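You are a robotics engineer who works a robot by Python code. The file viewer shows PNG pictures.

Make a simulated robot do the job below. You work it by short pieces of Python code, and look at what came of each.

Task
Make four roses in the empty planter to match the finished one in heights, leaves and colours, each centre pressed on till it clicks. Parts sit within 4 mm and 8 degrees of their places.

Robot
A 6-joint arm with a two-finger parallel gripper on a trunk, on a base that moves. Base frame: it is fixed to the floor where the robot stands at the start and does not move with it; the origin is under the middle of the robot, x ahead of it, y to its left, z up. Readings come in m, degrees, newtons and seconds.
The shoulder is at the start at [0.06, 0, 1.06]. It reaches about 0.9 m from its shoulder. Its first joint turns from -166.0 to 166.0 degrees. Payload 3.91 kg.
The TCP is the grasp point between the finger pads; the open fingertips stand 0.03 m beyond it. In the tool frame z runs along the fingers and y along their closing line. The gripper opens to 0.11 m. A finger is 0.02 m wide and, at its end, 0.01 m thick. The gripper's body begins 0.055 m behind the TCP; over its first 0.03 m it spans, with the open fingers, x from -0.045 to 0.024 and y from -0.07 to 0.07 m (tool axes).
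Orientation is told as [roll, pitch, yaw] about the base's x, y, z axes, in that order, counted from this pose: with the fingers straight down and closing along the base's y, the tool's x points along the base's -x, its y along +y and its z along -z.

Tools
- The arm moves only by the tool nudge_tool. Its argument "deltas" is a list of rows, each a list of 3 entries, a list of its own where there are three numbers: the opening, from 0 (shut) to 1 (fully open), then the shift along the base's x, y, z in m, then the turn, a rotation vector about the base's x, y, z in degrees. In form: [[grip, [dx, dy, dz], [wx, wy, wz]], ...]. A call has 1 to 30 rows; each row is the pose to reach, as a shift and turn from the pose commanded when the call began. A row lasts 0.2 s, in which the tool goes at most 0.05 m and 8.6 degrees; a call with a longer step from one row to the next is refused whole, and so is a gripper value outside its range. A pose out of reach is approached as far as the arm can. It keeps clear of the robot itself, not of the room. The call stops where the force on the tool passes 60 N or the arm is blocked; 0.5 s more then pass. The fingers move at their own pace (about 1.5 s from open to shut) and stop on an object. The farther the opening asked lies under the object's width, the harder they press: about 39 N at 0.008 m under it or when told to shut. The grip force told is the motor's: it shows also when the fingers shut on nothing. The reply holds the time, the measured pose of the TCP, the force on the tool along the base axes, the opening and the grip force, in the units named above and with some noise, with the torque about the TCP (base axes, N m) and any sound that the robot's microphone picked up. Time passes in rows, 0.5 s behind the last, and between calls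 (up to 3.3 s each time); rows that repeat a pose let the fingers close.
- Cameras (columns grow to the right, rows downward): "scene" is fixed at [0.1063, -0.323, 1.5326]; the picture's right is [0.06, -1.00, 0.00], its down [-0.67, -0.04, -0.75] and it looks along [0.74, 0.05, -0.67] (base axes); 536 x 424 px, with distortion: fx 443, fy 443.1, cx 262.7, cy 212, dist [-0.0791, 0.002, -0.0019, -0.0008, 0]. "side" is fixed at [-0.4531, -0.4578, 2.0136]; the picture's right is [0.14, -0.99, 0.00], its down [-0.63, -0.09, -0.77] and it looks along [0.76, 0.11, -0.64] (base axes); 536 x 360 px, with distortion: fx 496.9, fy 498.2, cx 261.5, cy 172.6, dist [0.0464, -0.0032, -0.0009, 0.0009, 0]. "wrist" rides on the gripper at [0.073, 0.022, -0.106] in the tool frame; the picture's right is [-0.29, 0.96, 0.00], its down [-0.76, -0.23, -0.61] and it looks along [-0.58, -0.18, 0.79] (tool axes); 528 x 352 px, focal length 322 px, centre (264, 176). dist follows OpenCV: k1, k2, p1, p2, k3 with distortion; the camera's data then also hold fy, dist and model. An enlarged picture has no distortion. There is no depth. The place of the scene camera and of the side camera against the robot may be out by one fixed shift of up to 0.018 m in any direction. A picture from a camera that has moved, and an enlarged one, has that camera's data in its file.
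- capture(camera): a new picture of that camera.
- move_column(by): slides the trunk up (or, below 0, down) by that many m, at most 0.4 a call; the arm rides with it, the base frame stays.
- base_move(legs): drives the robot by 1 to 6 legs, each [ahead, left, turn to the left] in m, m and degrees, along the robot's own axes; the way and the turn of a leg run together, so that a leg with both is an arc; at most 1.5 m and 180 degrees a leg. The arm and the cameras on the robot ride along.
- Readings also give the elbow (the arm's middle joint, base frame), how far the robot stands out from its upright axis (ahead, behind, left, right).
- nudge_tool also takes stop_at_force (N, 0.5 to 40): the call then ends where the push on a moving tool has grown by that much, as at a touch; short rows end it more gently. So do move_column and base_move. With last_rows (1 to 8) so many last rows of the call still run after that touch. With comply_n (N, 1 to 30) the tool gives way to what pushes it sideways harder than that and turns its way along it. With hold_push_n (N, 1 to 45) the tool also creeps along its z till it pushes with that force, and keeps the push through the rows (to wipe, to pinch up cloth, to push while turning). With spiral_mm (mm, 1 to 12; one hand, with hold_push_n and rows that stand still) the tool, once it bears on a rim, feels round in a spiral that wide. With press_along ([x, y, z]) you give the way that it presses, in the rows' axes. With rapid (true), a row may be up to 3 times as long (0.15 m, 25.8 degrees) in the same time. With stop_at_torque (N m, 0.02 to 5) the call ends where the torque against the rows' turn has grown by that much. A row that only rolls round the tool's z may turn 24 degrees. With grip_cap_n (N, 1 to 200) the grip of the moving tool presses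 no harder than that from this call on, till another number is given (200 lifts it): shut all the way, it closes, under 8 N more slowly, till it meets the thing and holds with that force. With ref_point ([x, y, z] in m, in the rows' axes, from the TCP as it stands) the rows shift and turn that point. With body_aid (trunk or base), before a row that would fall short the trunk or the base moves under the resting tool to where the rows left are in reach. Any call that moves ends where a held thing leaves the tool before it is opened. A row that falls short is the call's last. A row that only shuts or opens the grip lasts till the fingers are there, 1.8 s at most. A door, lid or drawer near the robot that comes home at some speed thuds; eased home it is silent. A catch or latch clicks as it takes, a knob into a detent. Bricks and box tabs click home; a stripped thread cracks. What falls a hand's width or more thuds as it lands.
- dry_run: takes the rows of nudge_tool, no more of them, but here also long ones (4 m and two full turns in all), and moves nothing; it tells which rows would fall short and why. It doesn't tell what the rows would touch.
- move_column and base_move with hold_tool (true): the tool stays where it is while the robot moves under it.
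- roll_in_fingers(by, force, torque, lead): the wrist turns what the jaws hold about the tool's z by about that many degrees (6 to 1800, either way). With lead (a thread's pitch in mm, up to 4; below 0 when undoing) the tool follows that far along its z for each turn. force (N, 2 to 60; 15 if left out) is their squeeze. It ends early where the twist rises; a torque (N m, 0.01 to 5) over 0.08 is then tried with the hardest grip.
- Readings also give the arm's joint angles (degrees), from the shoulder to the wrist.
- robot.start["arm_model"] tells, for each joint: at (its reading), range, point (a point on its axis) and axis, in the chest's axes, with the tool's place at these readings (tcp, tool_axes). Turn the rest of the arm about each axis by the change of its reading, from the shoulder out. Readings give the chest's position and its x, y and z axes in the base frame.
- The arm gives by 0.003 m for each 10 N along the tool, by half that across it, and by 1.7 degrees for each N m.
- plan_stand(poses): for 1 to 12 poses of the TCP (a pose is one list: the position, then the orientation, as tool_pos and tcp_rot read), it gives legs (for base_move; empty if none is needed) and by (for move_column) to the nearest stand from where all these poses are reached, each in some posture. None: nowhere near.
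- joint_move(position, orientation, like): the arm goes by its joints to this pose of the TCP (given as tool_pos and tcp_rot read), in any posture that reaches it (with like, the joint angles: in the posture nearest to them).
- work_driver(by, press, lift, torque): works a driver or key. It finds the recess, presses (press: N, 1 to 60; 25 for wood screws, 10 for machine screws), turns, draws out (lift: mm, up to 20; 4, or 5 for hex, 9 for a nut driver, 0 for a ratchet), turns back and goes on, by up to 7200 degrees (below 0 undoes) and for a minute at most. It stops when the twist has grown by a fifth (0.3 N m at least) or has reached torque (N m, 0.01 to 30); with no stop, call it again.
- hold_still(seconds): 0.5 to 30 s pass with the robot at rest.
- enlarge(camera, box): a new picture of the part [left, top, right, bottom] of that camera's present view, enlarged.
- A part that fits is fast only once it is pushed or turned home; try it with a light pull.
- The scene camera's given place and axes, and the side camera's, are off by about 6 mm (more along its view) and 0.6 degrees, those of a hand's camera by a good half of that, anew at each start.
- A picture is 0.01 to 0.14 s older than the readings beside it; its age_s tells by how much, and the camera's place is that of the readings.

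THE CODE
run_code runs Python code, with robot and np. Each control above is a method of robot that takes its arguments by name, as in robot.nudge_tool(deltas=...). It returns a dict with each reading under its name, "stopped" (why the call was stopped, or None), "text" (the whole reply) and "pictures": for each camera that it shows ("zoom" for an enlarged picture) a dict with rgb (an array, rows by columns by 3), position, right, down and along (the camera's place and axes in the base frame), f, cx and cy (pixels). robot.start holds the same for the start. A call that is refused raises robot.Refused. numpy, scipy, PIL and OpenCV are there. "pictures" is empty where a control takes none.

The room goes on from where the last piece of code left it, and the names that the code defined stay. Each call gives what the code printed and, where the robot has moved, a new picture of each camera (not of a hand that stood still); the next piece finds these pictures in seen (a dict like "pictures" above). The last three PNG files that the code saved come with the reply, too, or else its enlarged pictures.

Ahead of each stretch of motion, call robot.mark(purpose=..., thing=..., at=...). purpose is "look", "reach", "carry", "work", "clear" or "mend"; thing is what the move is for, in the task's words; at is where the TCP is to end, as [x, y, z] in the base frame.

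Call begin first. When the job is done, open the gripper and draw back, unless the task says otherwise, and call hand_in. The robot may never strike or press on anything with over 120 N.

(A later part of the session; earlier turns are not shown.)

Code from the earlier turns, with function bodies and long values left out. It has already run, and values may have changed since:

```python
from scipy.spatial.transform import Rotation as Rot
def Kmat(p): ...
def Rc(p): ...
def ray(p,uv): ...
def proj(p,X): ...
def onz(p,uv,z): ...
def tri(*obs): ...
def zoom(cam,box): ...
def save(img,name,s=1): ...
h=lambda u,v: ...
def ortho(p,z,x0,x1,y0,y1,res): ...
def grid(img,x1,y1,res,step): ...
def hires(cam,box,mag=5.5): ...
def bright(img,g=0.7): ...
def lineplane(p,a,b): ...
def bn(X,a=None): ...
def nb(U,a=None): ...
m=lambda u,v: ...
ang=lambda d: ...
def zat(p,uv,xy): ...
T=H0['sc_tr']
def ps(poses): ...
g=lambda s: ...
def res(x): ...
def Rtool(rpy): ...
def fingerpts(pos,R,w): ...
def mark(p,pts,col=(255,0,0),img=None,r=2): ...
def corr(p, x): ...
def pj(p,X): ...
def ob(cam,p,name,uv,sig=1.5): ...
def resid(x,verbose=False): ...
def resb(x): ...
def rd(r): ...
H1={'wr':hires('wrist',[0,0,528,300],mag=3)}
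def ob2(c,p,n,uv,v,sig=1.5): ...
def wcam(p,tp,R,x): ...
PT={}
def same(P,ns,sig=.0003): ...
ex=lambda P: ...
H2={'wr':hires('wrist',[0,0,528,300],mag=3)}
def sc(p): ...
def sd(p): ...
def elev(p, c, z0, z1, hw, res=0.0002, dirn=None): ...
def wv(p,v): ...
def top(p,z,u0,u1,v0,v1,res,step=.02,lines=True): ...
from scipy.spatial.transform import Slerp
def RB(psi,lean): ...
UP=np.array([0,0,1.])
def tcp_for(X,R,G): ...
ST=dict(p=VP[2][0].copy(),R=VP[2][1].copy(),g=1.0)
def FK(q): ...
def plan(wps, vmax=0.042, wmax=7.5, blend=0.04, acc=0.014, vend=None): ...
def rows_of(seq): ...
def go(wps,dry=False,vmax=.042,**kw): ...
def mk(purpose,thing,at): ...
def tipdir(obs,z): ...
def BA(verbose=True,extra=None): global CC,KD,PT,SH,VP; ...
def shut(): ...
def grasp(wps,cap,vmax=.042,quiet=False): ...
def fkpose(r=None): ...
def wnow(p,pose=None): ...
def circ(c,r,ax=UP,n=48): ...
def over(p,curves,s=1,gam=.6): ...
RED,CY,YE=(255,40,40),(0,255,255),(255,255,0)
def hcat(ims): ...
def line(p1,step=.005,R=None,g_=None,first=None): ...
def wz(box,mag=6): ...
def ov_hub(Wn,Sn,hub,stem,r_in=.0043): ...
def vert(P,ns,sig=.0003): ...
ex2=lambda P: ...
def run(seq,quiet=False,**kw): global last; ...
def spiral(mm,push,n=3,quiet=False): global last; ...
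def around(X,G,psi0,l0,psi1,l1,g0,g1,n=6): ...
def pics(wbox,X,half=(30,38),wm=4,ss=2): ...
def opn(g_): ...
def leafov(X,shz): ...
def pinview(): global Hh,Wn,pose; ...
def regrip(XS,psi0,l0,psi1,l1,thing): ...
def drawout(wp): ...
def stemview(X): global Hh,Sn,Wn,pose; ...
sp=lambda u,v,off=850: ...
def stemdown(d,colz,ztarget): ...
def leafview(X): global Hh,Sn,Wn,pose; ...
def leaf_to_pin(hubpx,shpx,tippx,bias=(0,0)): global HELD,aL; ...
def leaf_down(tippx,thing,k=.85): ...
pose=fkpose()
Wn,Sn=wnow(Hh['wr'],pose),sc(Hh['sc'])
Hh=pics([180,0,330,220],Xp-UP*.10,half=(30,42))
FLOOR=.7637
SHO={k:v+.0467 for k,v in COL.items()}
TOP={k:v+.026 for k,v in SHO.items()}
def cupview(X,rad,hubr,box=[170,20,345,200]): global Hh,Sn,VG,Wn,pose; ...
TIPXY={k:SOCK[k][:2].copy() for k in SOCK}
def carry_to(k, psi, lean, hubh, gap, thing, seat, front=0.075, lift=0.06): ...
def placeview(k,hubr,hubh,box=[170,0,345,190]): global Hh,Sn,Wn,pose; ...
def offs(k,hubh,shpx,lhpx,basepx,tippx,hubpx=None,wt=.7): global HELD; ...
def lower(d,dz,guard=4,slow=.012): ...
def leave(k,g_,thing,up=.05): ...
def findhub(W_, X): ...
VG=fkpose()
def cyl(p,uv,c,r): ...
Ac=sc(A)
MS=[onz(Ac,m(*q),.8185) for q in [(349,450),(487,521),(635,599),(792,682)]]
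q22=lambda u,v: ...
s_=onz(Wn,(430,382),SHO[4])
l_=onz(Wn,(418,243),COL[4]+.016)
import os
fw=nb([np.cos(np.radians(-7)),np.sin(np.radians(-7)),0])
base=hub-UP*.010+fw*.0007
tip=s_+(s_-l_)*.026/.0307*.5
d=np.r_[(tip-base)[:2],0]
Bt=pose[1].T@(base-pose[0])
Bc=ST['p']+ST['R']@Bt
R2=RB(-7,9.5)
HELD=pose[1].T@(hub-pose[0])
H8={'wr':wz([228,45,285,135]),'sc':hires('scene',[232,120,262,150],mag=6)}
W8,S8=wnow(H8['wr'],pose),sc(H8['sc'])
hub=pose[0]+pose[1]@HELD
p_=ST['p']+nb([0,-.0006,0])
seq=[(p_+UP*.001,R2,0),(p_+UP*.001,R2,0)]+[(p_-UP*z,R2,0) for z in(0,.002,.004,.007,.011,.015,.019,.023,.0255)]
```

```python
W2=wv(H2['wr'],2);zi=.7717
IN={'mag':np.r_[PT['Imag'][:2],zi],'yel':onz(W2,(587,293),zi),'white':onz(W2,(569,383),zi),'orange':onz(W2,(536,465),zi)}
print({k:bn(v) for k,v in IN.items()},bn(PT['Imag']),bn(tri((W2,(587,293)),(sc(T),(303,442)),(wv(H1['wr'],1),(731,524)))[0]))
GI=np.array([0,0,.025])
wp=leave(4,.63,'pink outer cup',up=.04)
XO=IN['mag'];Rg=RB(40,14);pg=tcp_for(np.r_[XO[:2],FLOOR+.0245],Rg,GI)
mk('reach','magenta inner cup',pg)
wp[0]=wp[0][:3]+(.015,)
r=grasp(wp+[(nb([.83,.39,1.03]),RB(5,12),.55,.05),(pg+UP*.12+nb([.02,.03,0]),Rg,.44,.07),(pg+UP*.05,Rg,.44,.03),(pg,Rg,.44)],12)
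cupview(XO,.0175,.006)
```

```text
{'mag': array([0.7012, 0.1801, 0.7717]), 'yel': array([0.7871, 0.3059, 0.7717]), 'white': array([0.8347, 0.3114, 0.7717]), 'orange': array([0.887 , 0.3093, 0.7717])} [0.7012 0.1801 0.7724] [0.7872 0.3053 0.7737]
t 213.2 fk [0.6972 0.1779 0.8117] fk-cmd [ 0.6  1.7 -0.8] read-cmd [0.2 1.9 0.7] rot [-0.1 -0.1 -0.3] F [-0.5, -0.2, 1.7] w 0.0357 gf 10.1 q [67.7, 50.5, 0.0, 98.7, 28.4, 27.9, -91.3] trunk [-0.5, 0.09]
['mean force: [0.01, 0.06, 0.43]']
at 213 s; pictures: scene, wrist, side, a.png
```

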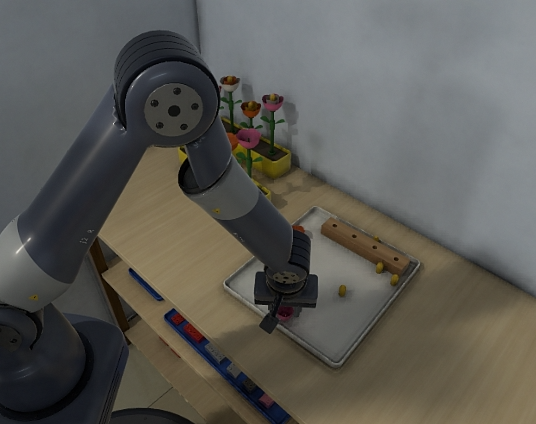

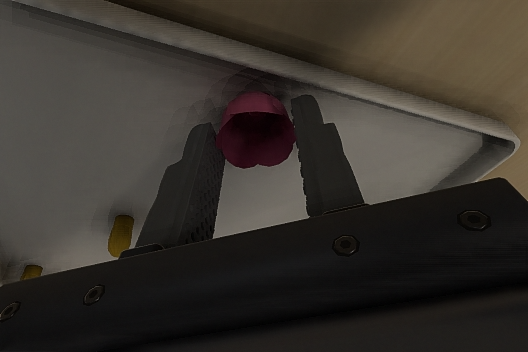

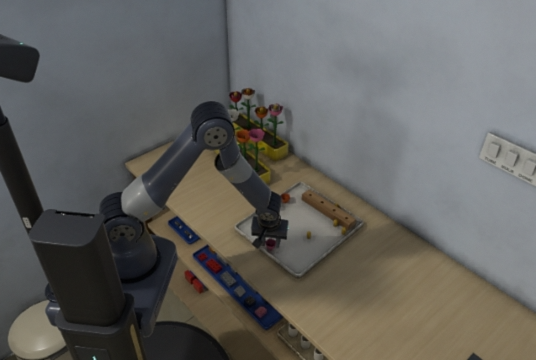

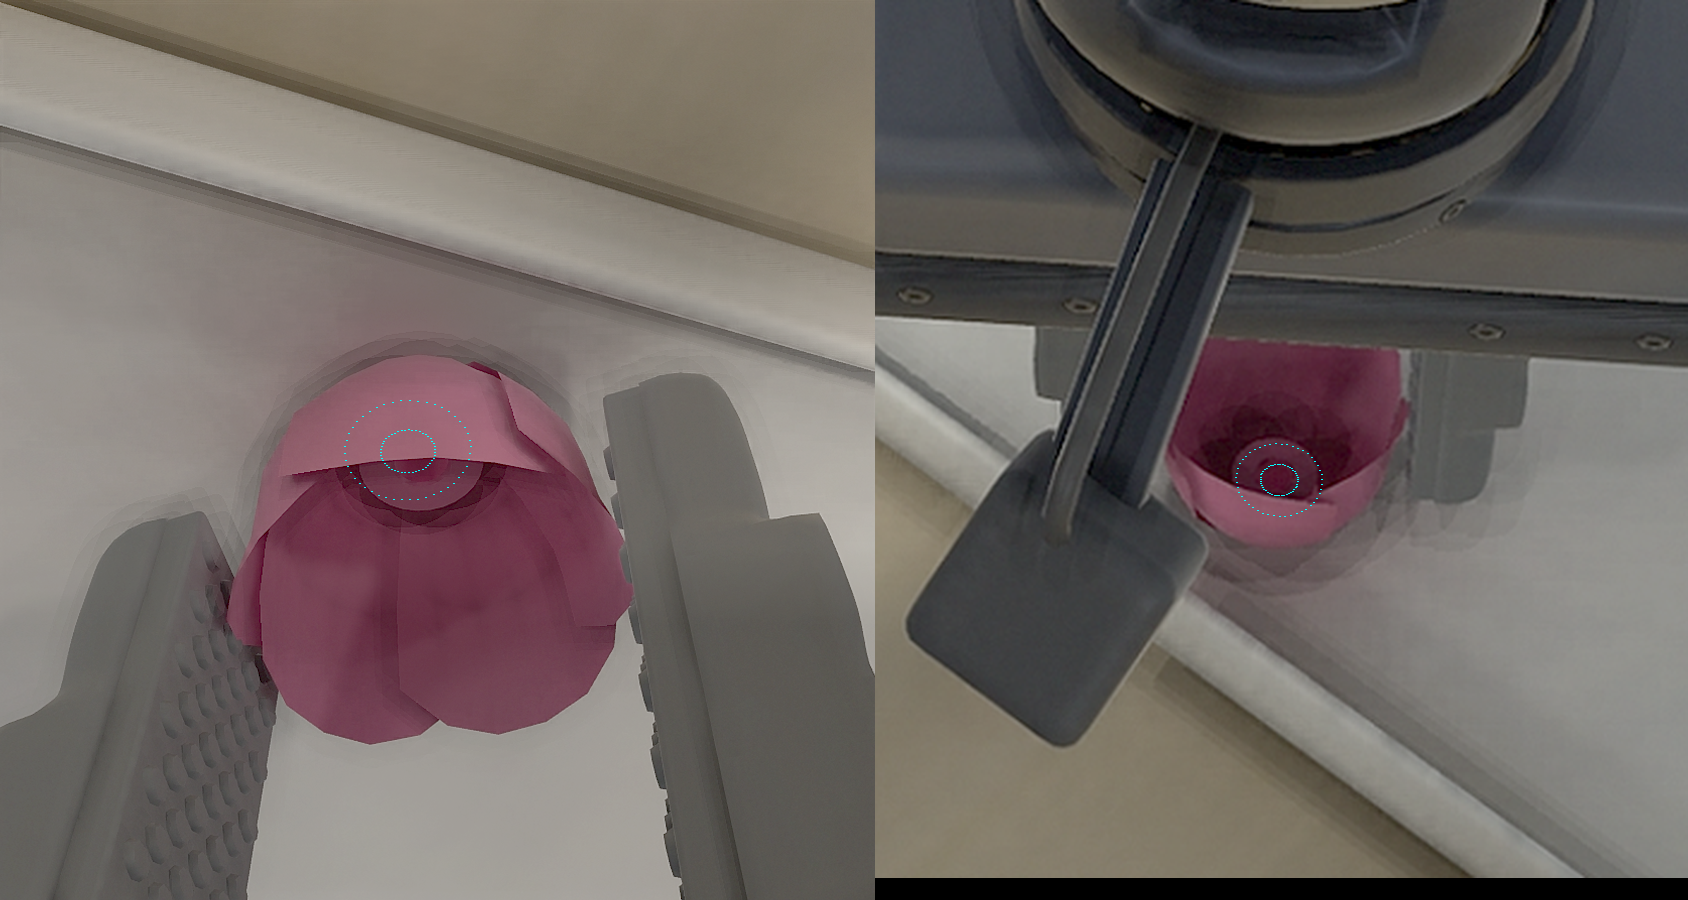

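```python
HI=.009
HELD=VG[1].T@(onz(Wn,(421,460),FLOOR+HI)-VG[0]);print(HELD)
r=carry_to(1,32,14,HI,.006,'magenta inner cup',SHO[1]+.018,front=.085)
def placeview2(k,box=[195,20,320,180]):
    global Hh,pose,Wn,Sn
    Hh=pics(box,np.r_[TIPXY[k],TOP[k]+.005],half=(20,24),wm=6);pose=fkpose();Wn,Sn=wnow(Hh['wr'],pose),sc(Hh['sc'])
    hub=pose[0]+pose[1]@HELD;print('hub',bn(hub),'gap',hub[2]-HI-TOP[k]);t_=np.r_[TIPXY[k],TOP[k]]
    cv=[(circ(hub,.006),RED),(circ(hub,.0026),RED),(circ(hub-UP*HI,.006),YE),(circ(t_-UP*.016,.008),CY),(circ(t_-UP*.016,.0026),CY),(t_,CY)]
    save(hcat([over(Wn,cv,1,.45),over(Sn,cv,3.3,.5)]),'a.png')
placeview2(1)
```

```text
[0.0045 0.0002 0.039 ]
t 218.5 fk [0.9084 0.7083 0.9777] fk-cmd [ 1.3 -0.6  0.1] read-cmd [-0.8  1.5 -0.8] rot [-0.2  0.  -0.1] F [-0.2, 0.0, -0.5] w 0.0357 gf 10.2 q [9.3, 71.6, 0.0, 17.8, -0.2, 76.6, -0.2] trunk [-0.5, 0.09]
hub [0.9126 0.711  0.9388] gap 0.00607483666462616
at 218 s; pictures: scene, wrist, side, a.png
```

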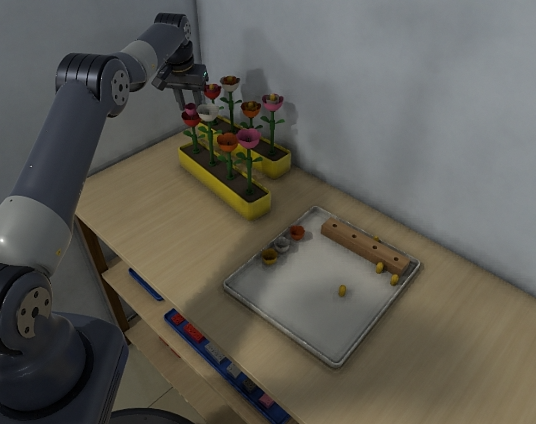

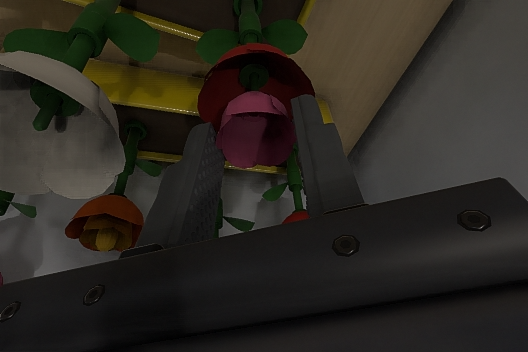

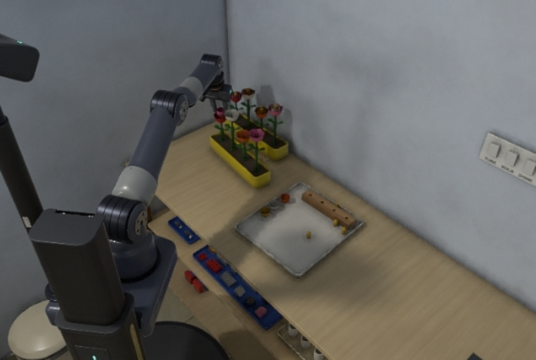

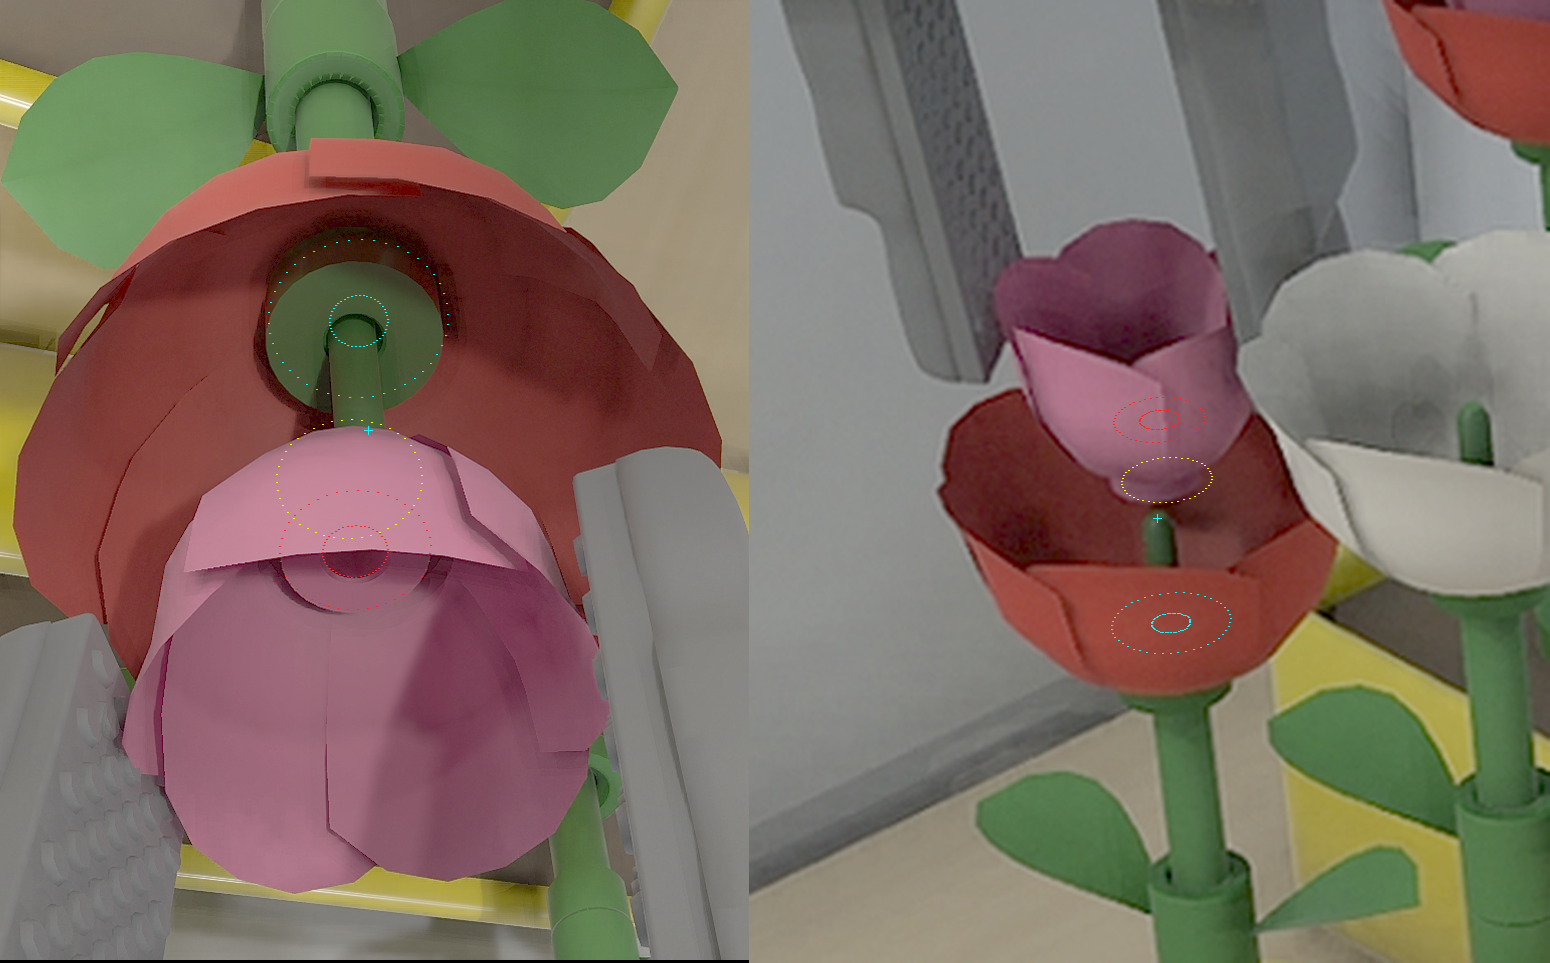

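```python
def solve(obs,gap,sg=.0009):
    # obs: (camera, base point estimate, tip point estimate, sigma); only the parts across each view count
    A_=[np.array([0,0,1.])/sg];b_=[-gap/sg]
    for c,B,Tt,s_ in obs:
        v=(B+Tt)/2-c['position'];v/=np.linalg.norm(v);e1=np.cross(v,UP);e1/=np.linalg.norm(e1);e2=np.cross(e1,v)
        for e in(e1,e2): A_.append(e/s_);b_.append(e@(Tt-B)/s_)
    A_=np.array(A_);D=np.linalg.lstsq(A_,np.array(b_),rcond=None)[0]
    print('tip-base',bn(D)*1000,'sd',np.sqrt(np.diag(np.linalg.inv(A_.T@A_)))*1000,'res',A_@D-b_);return D
def offs2(k,hubpx,pinpx,basepx,tippx,off=750,ss=3.3):
    global HELD
    hub=onz(Wn,hubpx,(pose[0]+pose[1]@HELD)[2]);HELD=pose[1].T@(hub-pose[0]);B=hub-UP*HI;Tt=onz(Wn,pinpx,TOP[k]-.016)+UP*.016
    obs=[(Wn,B,Tt,.0003)];print('wrist',bn(Tt-B)*1000)
    if basepx is not None:
        q=lambda p:g(ss)(p[0]-off,p[1]);B2=onz(Sn,q(basepx),B[2]);T2=onz(Sn,q(tippx),TOP[k]);obs.append((Sn,B2,T2,.0004));print('scene',bn(T2-B2)*1000)
    return solve(obs,B[2]-TOP[k])
def lower2(D,depth,guard=3):
    # D: tip minus base; depth: how far the base is to go below the tip
    p=ST['p']+np.r_[D[:2],0];gap=-D[2]
    zs=[.0005,max(gap-.003,.001)]+list(np.arange(gap-.0015,gap+.004,.0012));zs=sorted(zs);zs+=list(np.linspace(zs[-1],gap+depth,max(2,int(np.ceil((gap+depth-zs[-1])/.003))+1))[1:])
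    z0=fkpose()[0][2];r=run([(p-UP*z,ST['R'],0) for z in zs if z<=gap+depth+1e-6],stop_at_force=guard);print('base below tip',z0-fkpose()[0][2]-gap);return r
D=offs2(1,(355,552),(355,340),(1157,482),(1158,514))
tipz=(pose[0]+pose[1]@[.01,0,.03])[2];print('low corner over base',tipz-((pose[0]+pose[1]@HELD)[2]-HI))
r=lower2(D,.008)
placeview2(1)
```

```text
wrist [ 0.9639  1.87   -6.0748]
scene [ 1.0116  2.0968 -6.0748]
tip-base [ 0.8654  1.8527 -5.9469] sd [0.5212 0.2522 0.5079] res [ 0.1422 -0.0472 -0.0054  0.0539 -0.0674]
low corner over base 0.016441715445247418
t 220.6 fk [0.9095 0.7105 0.9642] fk-cmd [ 1.6 -0.2  0.5] read-cmd [ 0.8  2.4 -0.3] rot [-0.2  0.  -0.1] F [-0.4, 0.0, -0.1] w 0.0357 gf 10.3 q [9.2, 72.7, 0.0, 17.9, -0.2, 75.4, -0.1] trunk [-0.5, 0.09]
base below tip 0.007563258952940396
hub [0.9137 0.7132 0.9253] gap -0.007435227274825373
at 221 s; pictures: scene, wrist, side, a.png
```

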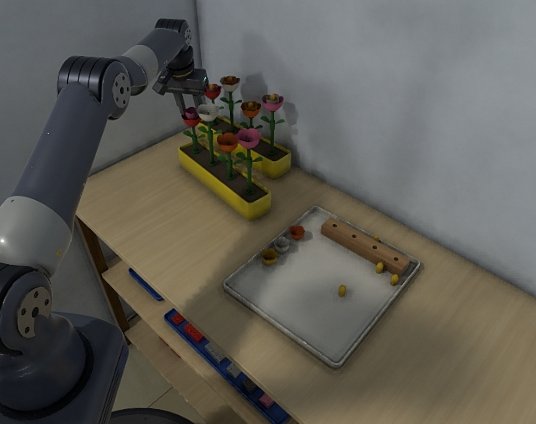

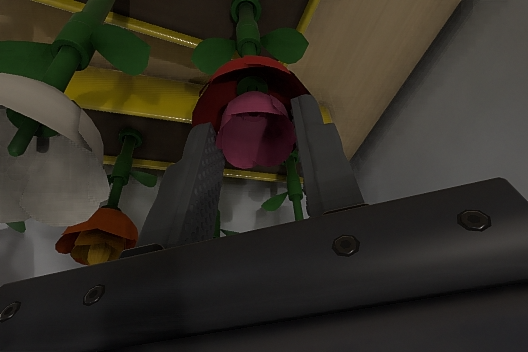

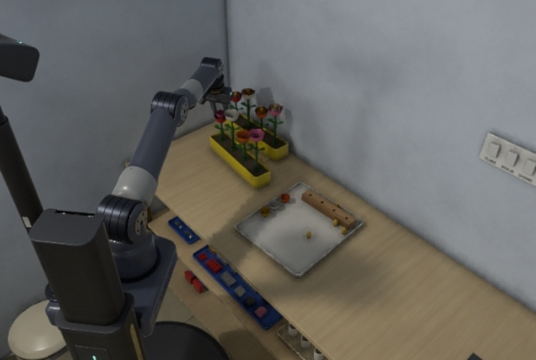

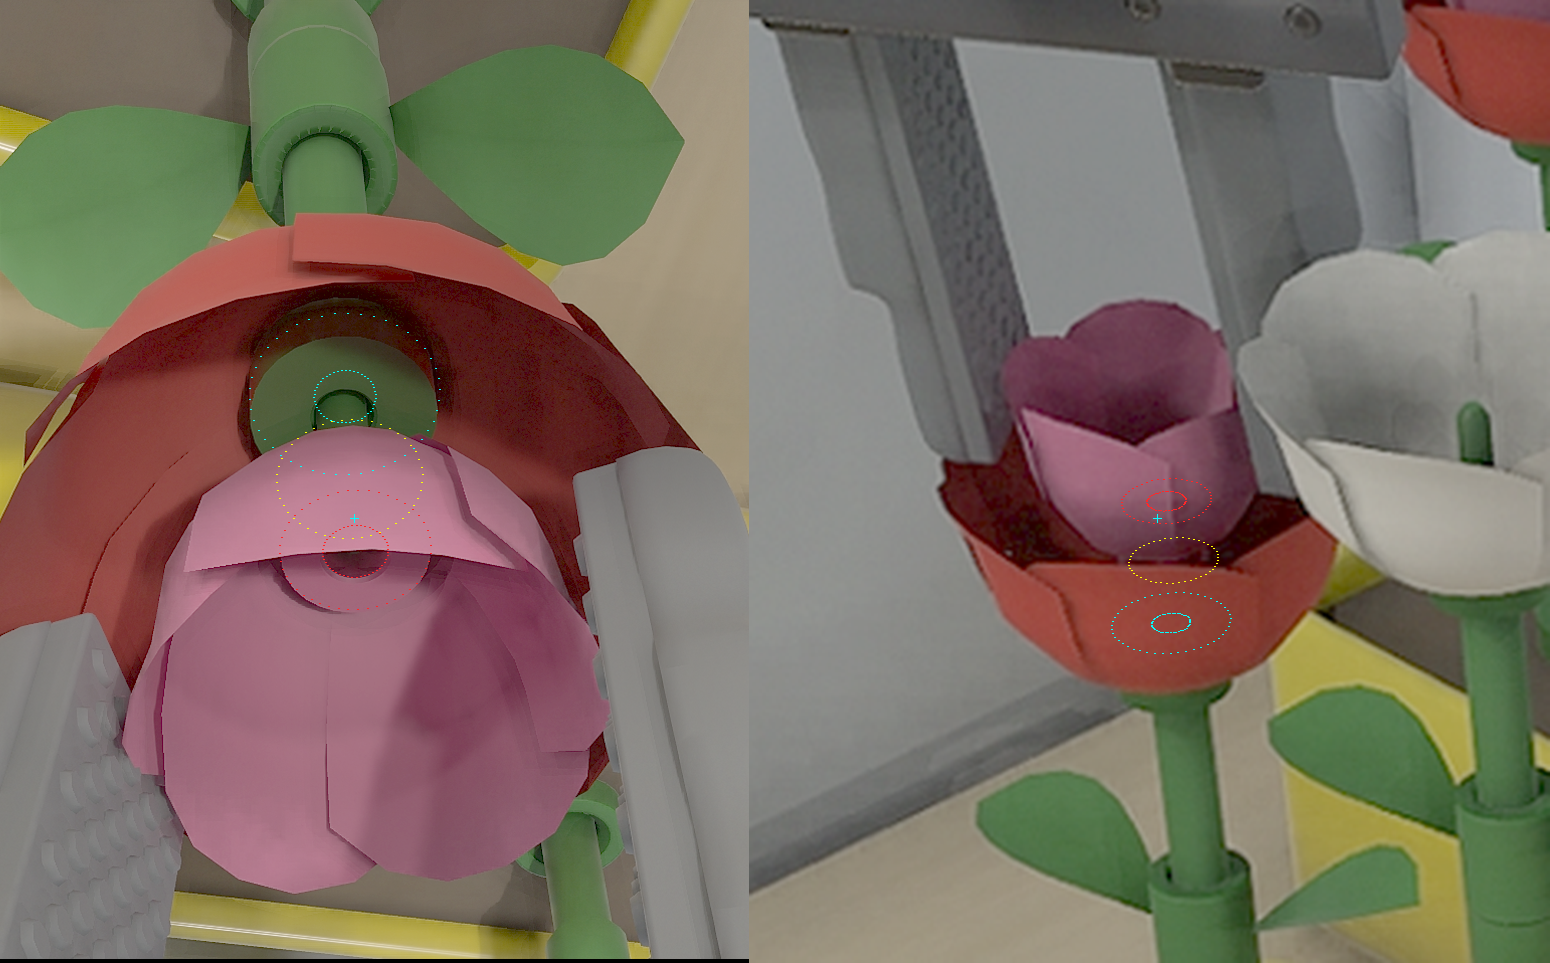

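```python
mk('clear','magenta inner cup',ST['p']+UP*.04);opn(.42)
def check(k,extra=None):
    Hc=pics([195,20,320,180],np.r_[TIPXY[k],TOP[k]+.005],half=(22,24),wm=5)
    z0=SHO[k]-.012
    save(hcat([bright(Hc['wr']['rgb'],.5),elev(sc(Hc['sc']),TIPXY[k],z0,z0+.075,.035,res=.00012)[:,:],elev(Ac,MS[k-1],z0,z0+.075,.035,res=.00012)]),'a.png');return Hc
Hc=check(1)
```

```text
at 221 s; pictures: scene, wrist, side, a.png
```

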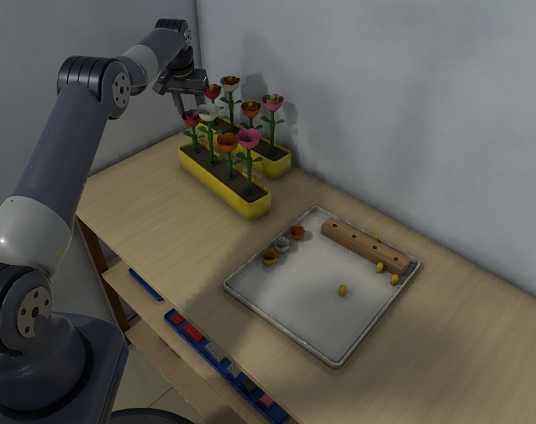

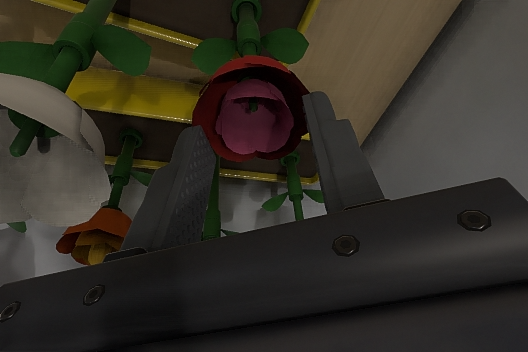

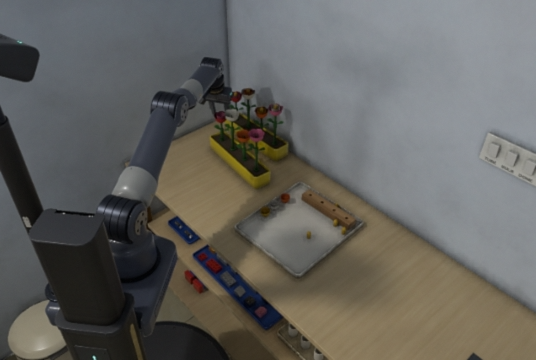

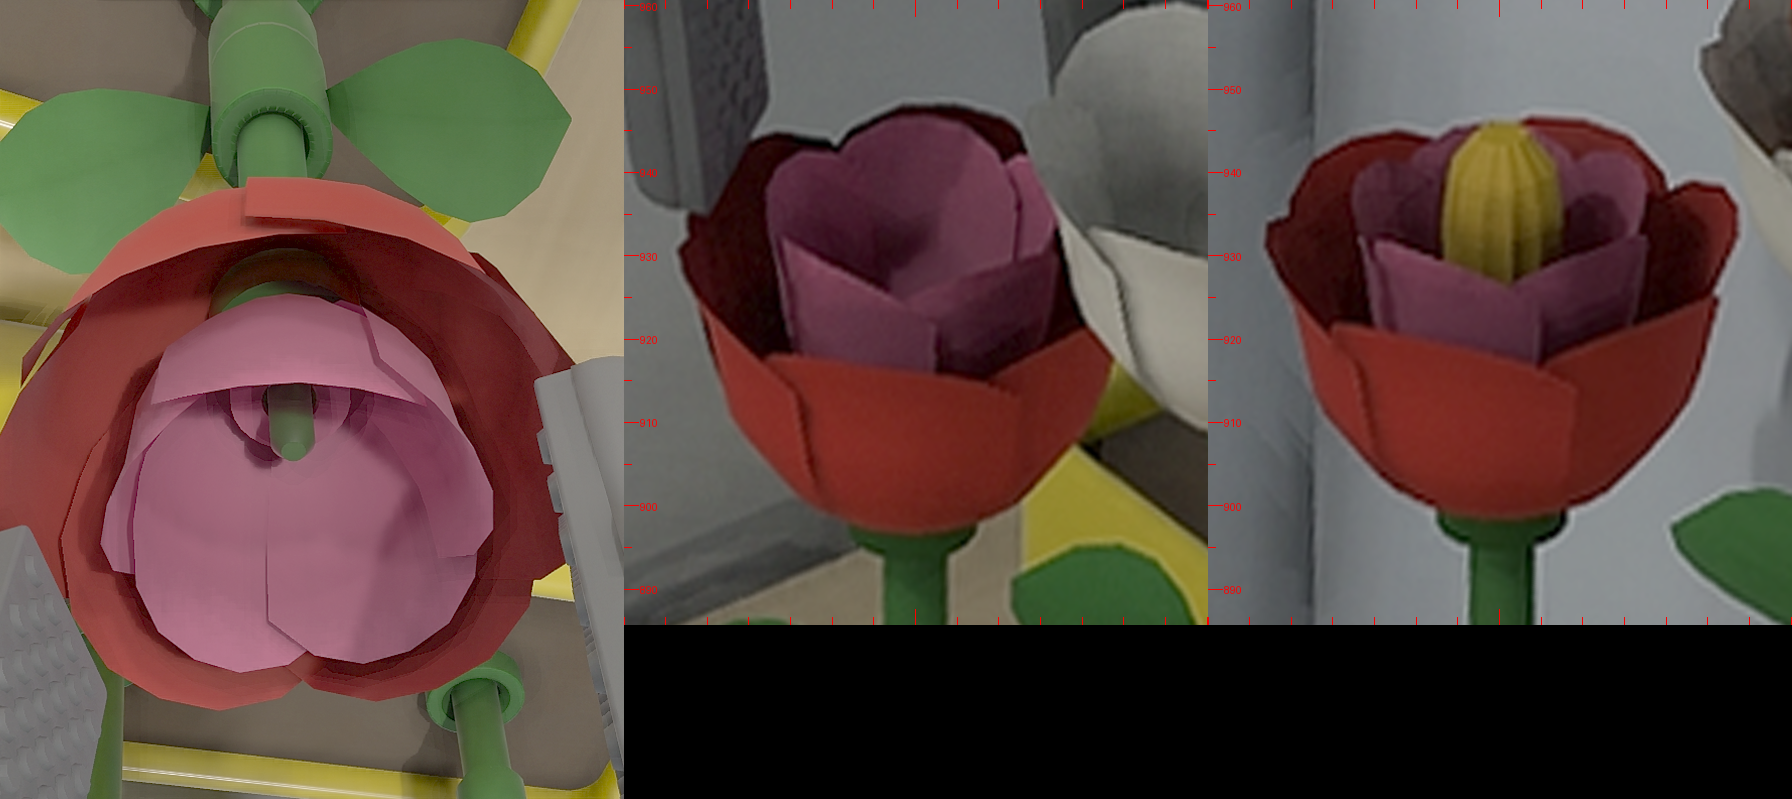

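```python
def away(k,g_,up=.03):
    p0=ST['p'].copy();R0_=ST['R'].copy();b=bn(p0)
    if k==4: return [(p0+UP*up,R0_,g_,.015)]
    return [(p0+UP*up,R0_,g_,.015),(nb([b[0]-.105,b[1],b[2]+up+.02]),R0_,g_,.04)]
def fetch_inner(name,k_from,psi,lean,thing,via):
    global VG,HELD
    XO=IN[name];Rg=RB(psi,lean);pg=tcp_for(np.r_[XO[:2],FLOOR+.0245],Rg,GI);mk('reach',thing,pg)
    r=grasp(away(k_from,.42)+via+[(pg+UP*.055,Rg,.44,.035),(pg,Rg,.44)],12);assert .031<r['width']<.039
    VG=fkpose();HELD=VG[1].T@(np.r_[XO[:2],FLOOR+HI]-VG[0]);HELD[1]=0
fetch_inner('yel',1,5,10,'yellow inner cup',[(nb([.785,.40,.95]),RB(10,10),.44,.07)])
r=carry_to(3,-3,10,HI,.006,'yellow inner cup',SHO[3]+.017,front=.09)
placeview2(3)
```

```text
t 227.4 fk [0.7834 0.3059 0.8129] fk-cmd [0.6 0.4 0. ] read-cmd [ 0.3  1.7 -1.6] rot [-0.4  0.1 -0.2] F [-0.6, -0.7, 0.0] w 0.0358 gf 11.1 q [44.2, 53.5, 0.0, 89.3, 2.2, 27.1, -9.9] trunk [-0.5, 0.09]
['mean force: [-0.07, 0.09, -0.14]']
t 230.8 fk [0.8942 0.5533 0.9769] fk-cmd [ 0.5 -0.  -2. ] read-cmd [-1.2  2.2 -2.7] rot [-0.   0.1 -0.2] F [0.0, 0.2, 0.8] w 0.0358 gf 11.2 q [19.2, 56.8, 0.0, 46.3, -4.6, 68.0, 26.4] trunk [-0.5, 0.09]
hub [0.8978 0.5531 0.9367] gap 0.003987982703169357
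at 231 s; pictures: scene, wrist, side, a.png
```

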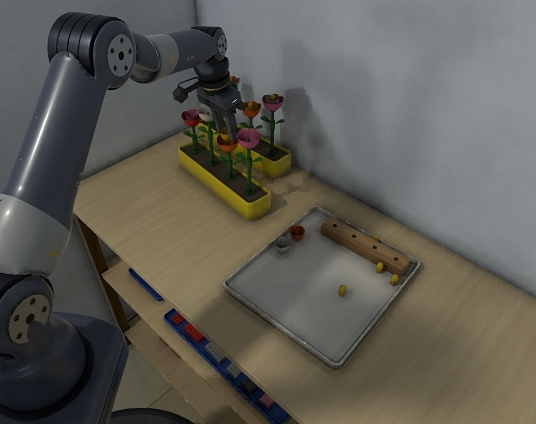

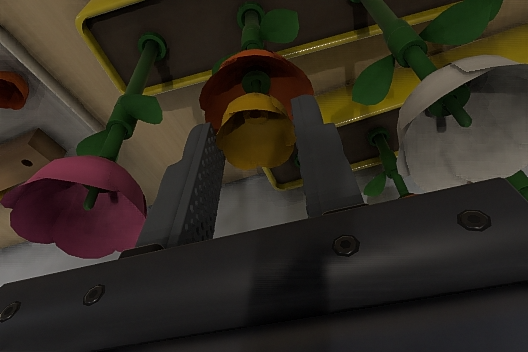

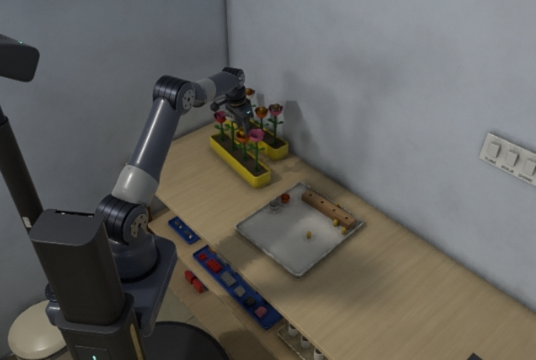

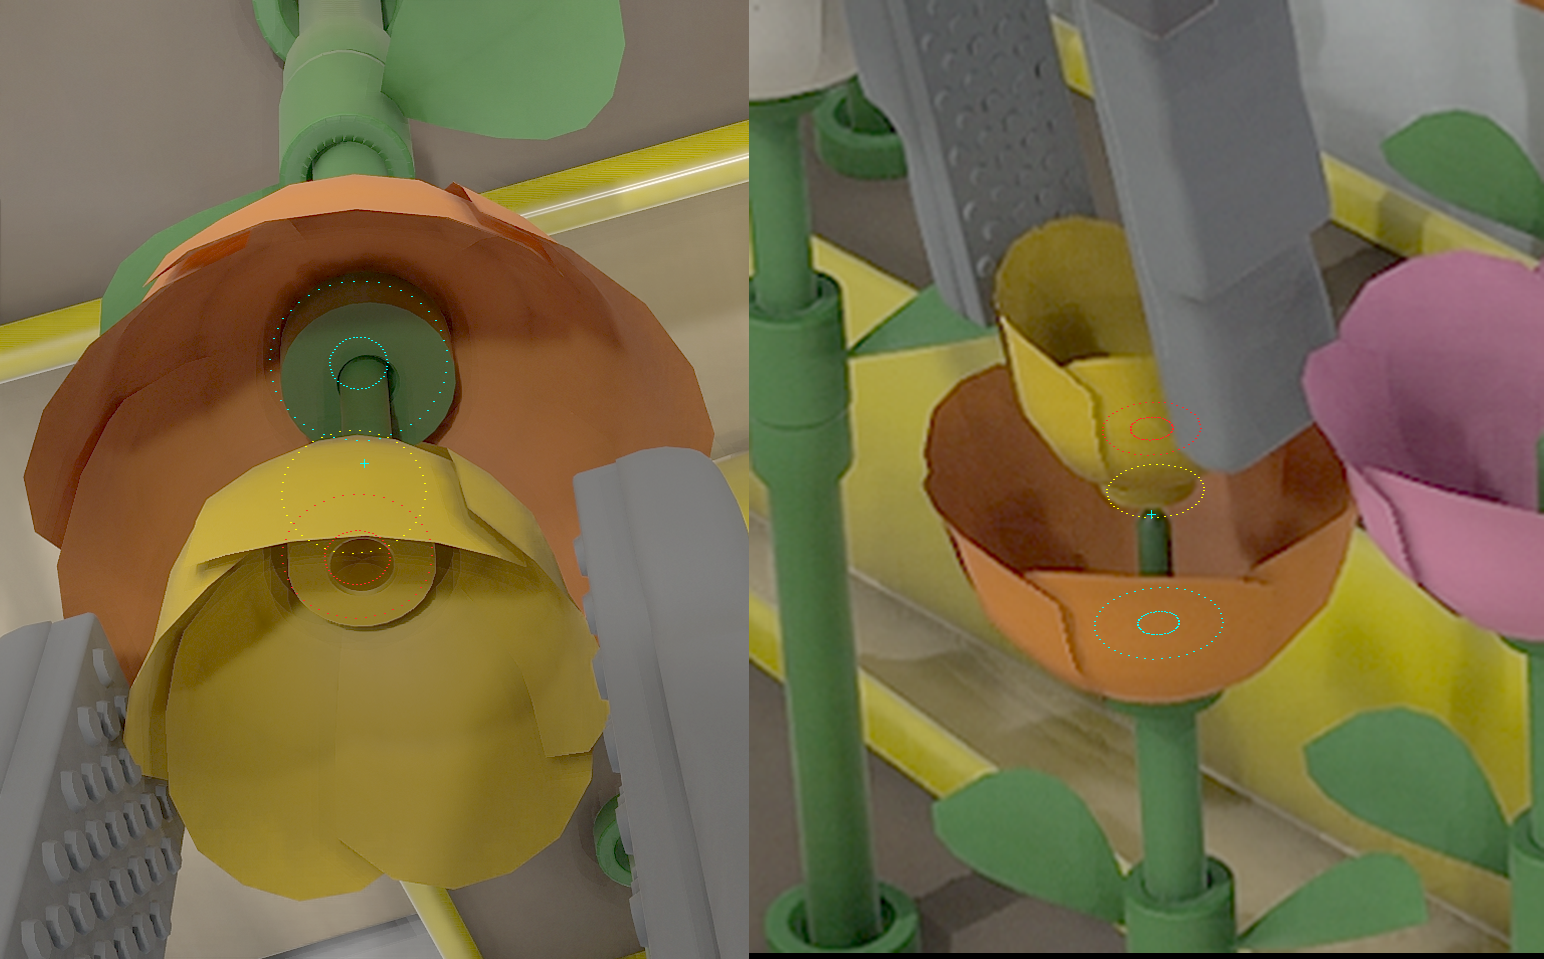

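```python
D=offs2(3,(361,564),(365,382),(1150,486),(1153,512))
r=lower2(D,.0085)
placeview2(3)
```

```text
wrist [ 1.3582  0.9075 -3.988 ]
scene [ 0.318   0.1189 -3.988 ]
tip-base [ 1.326   0.8767 -4.3589] sd [0.3526 0.2911 0.4317] res [-0.4121  0.1307 -0.7484  0.7005  0.8792]
t 233.3 fk [0.8953 0.5535 0.9651] fk-cmd [ 0.2 -0.7 -0.9] read-cmd [ 0.   1.  -0.5] rot [-0.1  0.1 -0.2] F [-0.6, -0.2, -0.1] w 0.0358 gf 11.1 q [19.2, 57.7, 0.0, 46.7, -4.7, 66.7, 26.5] trunk [-0.5, 0.09]
base below tip 0.00741917534785621
hub [0.8995 0.5533 0.9249] gap -0.007788123246965095
at 233 s; pictures: scene, wrist, side, a.png
```

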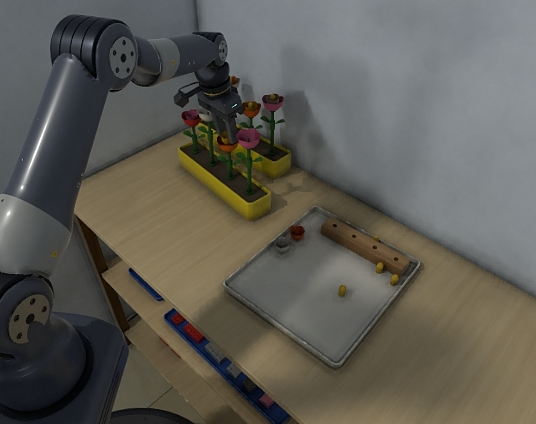

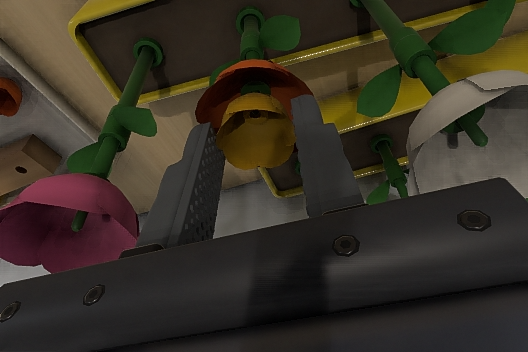

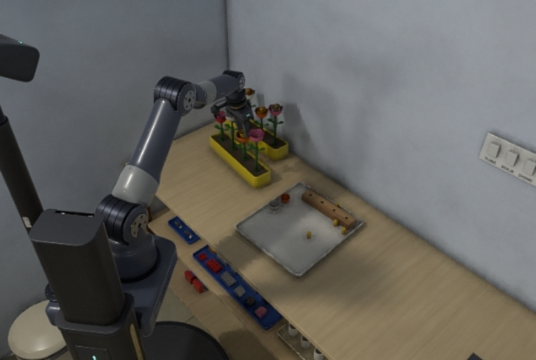

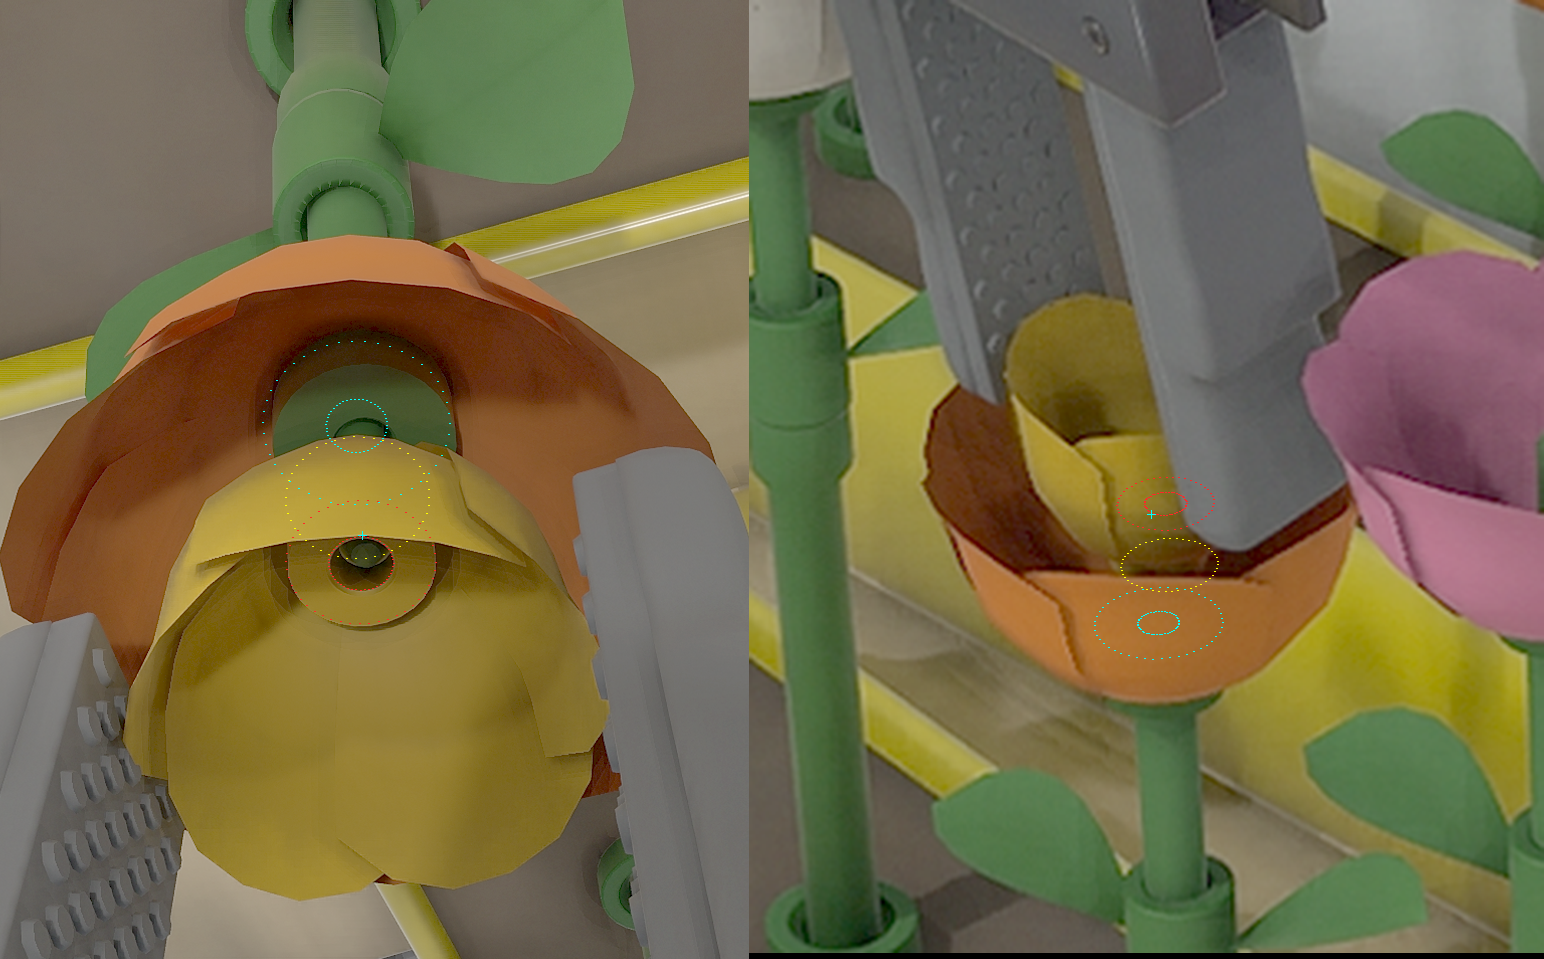

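```python
mk('clear','yellow inner cup',ST['p']+UP*.04);opn(.42)
Hc=check(3);os.replace('a.png','b.png')
fetch_inner('orange',3,10,12,'orange inner cup',[(nb([.79,.38,.97]),RB(8,12),.44,.06)])
p0=ST['p'].copy()
def carry_to(k,psi,lean,hubh,gap,thing,seat,front=.075,lift=.06,v0=.40):
    Ri=RB(psi,lean);pi_=tcp_for(np.r_[TIPXY[k],TOP[k]+gap+hubh],Ri,HELD)+nb([0,-.0012,0.001])
    mk('carry',thing,pi_-UP*(TOP[k]+gap-seat));p0=ST['p'].copy();R0_=ST['R'].copy()
    b=bn(pi_);wp=[(p0+UP*lift,R0_,0,.03)]
    if k==4: wp+=[(nb([b[0]-.02,b[1]-.085,b[2]+.024]),Ri,0,.04)]
    else:
        Rm=Slerp([0,1],Rot.from_matrix([R0_,Ri]))(.7).as_matrix()
        wp+=[(nb([.885-front,v0,b[2]+.015]),Rm,0,.05),(nb([b[0]-front-.005,b[1]-.015,b[2]+.024]),Ri,0,.035)]
    wp+=[(pi_+UP*.02,Ri,0,.014),(pi_,Ri,0)]
    return go(wp)
r=carry_to(2,2,12,HI,.006,'orange inner cup',SHO[2]+.017,front=.08)
placeview2(2)
```

```text
t 238.8 fk [0.8812 0.3087 0.8122] fk-cmd [-0.8  0.4 -0.5] read-cmd [ 0.1  0.9 -2.4] rot [-0.1  0.1 -0.1] F [-0.6, -0.3, 0.2] w 0.0355 gf 10.9 q [43.9, 62.7, 0.0, 67.7, 4.0, 38.0, -15.7] trunk [-0.5, 0.09]
['mean force: [0.1, 0.18, 0.28]']
t 242.8 fk [0.8993 0.6302 1.03  ] fk-cmd [-0.3 -1.6  0.8] read-cmd [-2.2  1.2 -0.1] rot [-0.4  0.1  0.2] F [-0.1, 0.1, 0.2] w 0.0355 gf 10.7 q [12.9, 60.4, 0.0, 30.5, -5.7, 78.3, 26.5] trunk [-0.5, 0.09]
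hub [0.9053 0.6302 0.9905] gap 0.00781391400890763
at 243 s; pictures: scene, wrist, side, b.png, a.png
```

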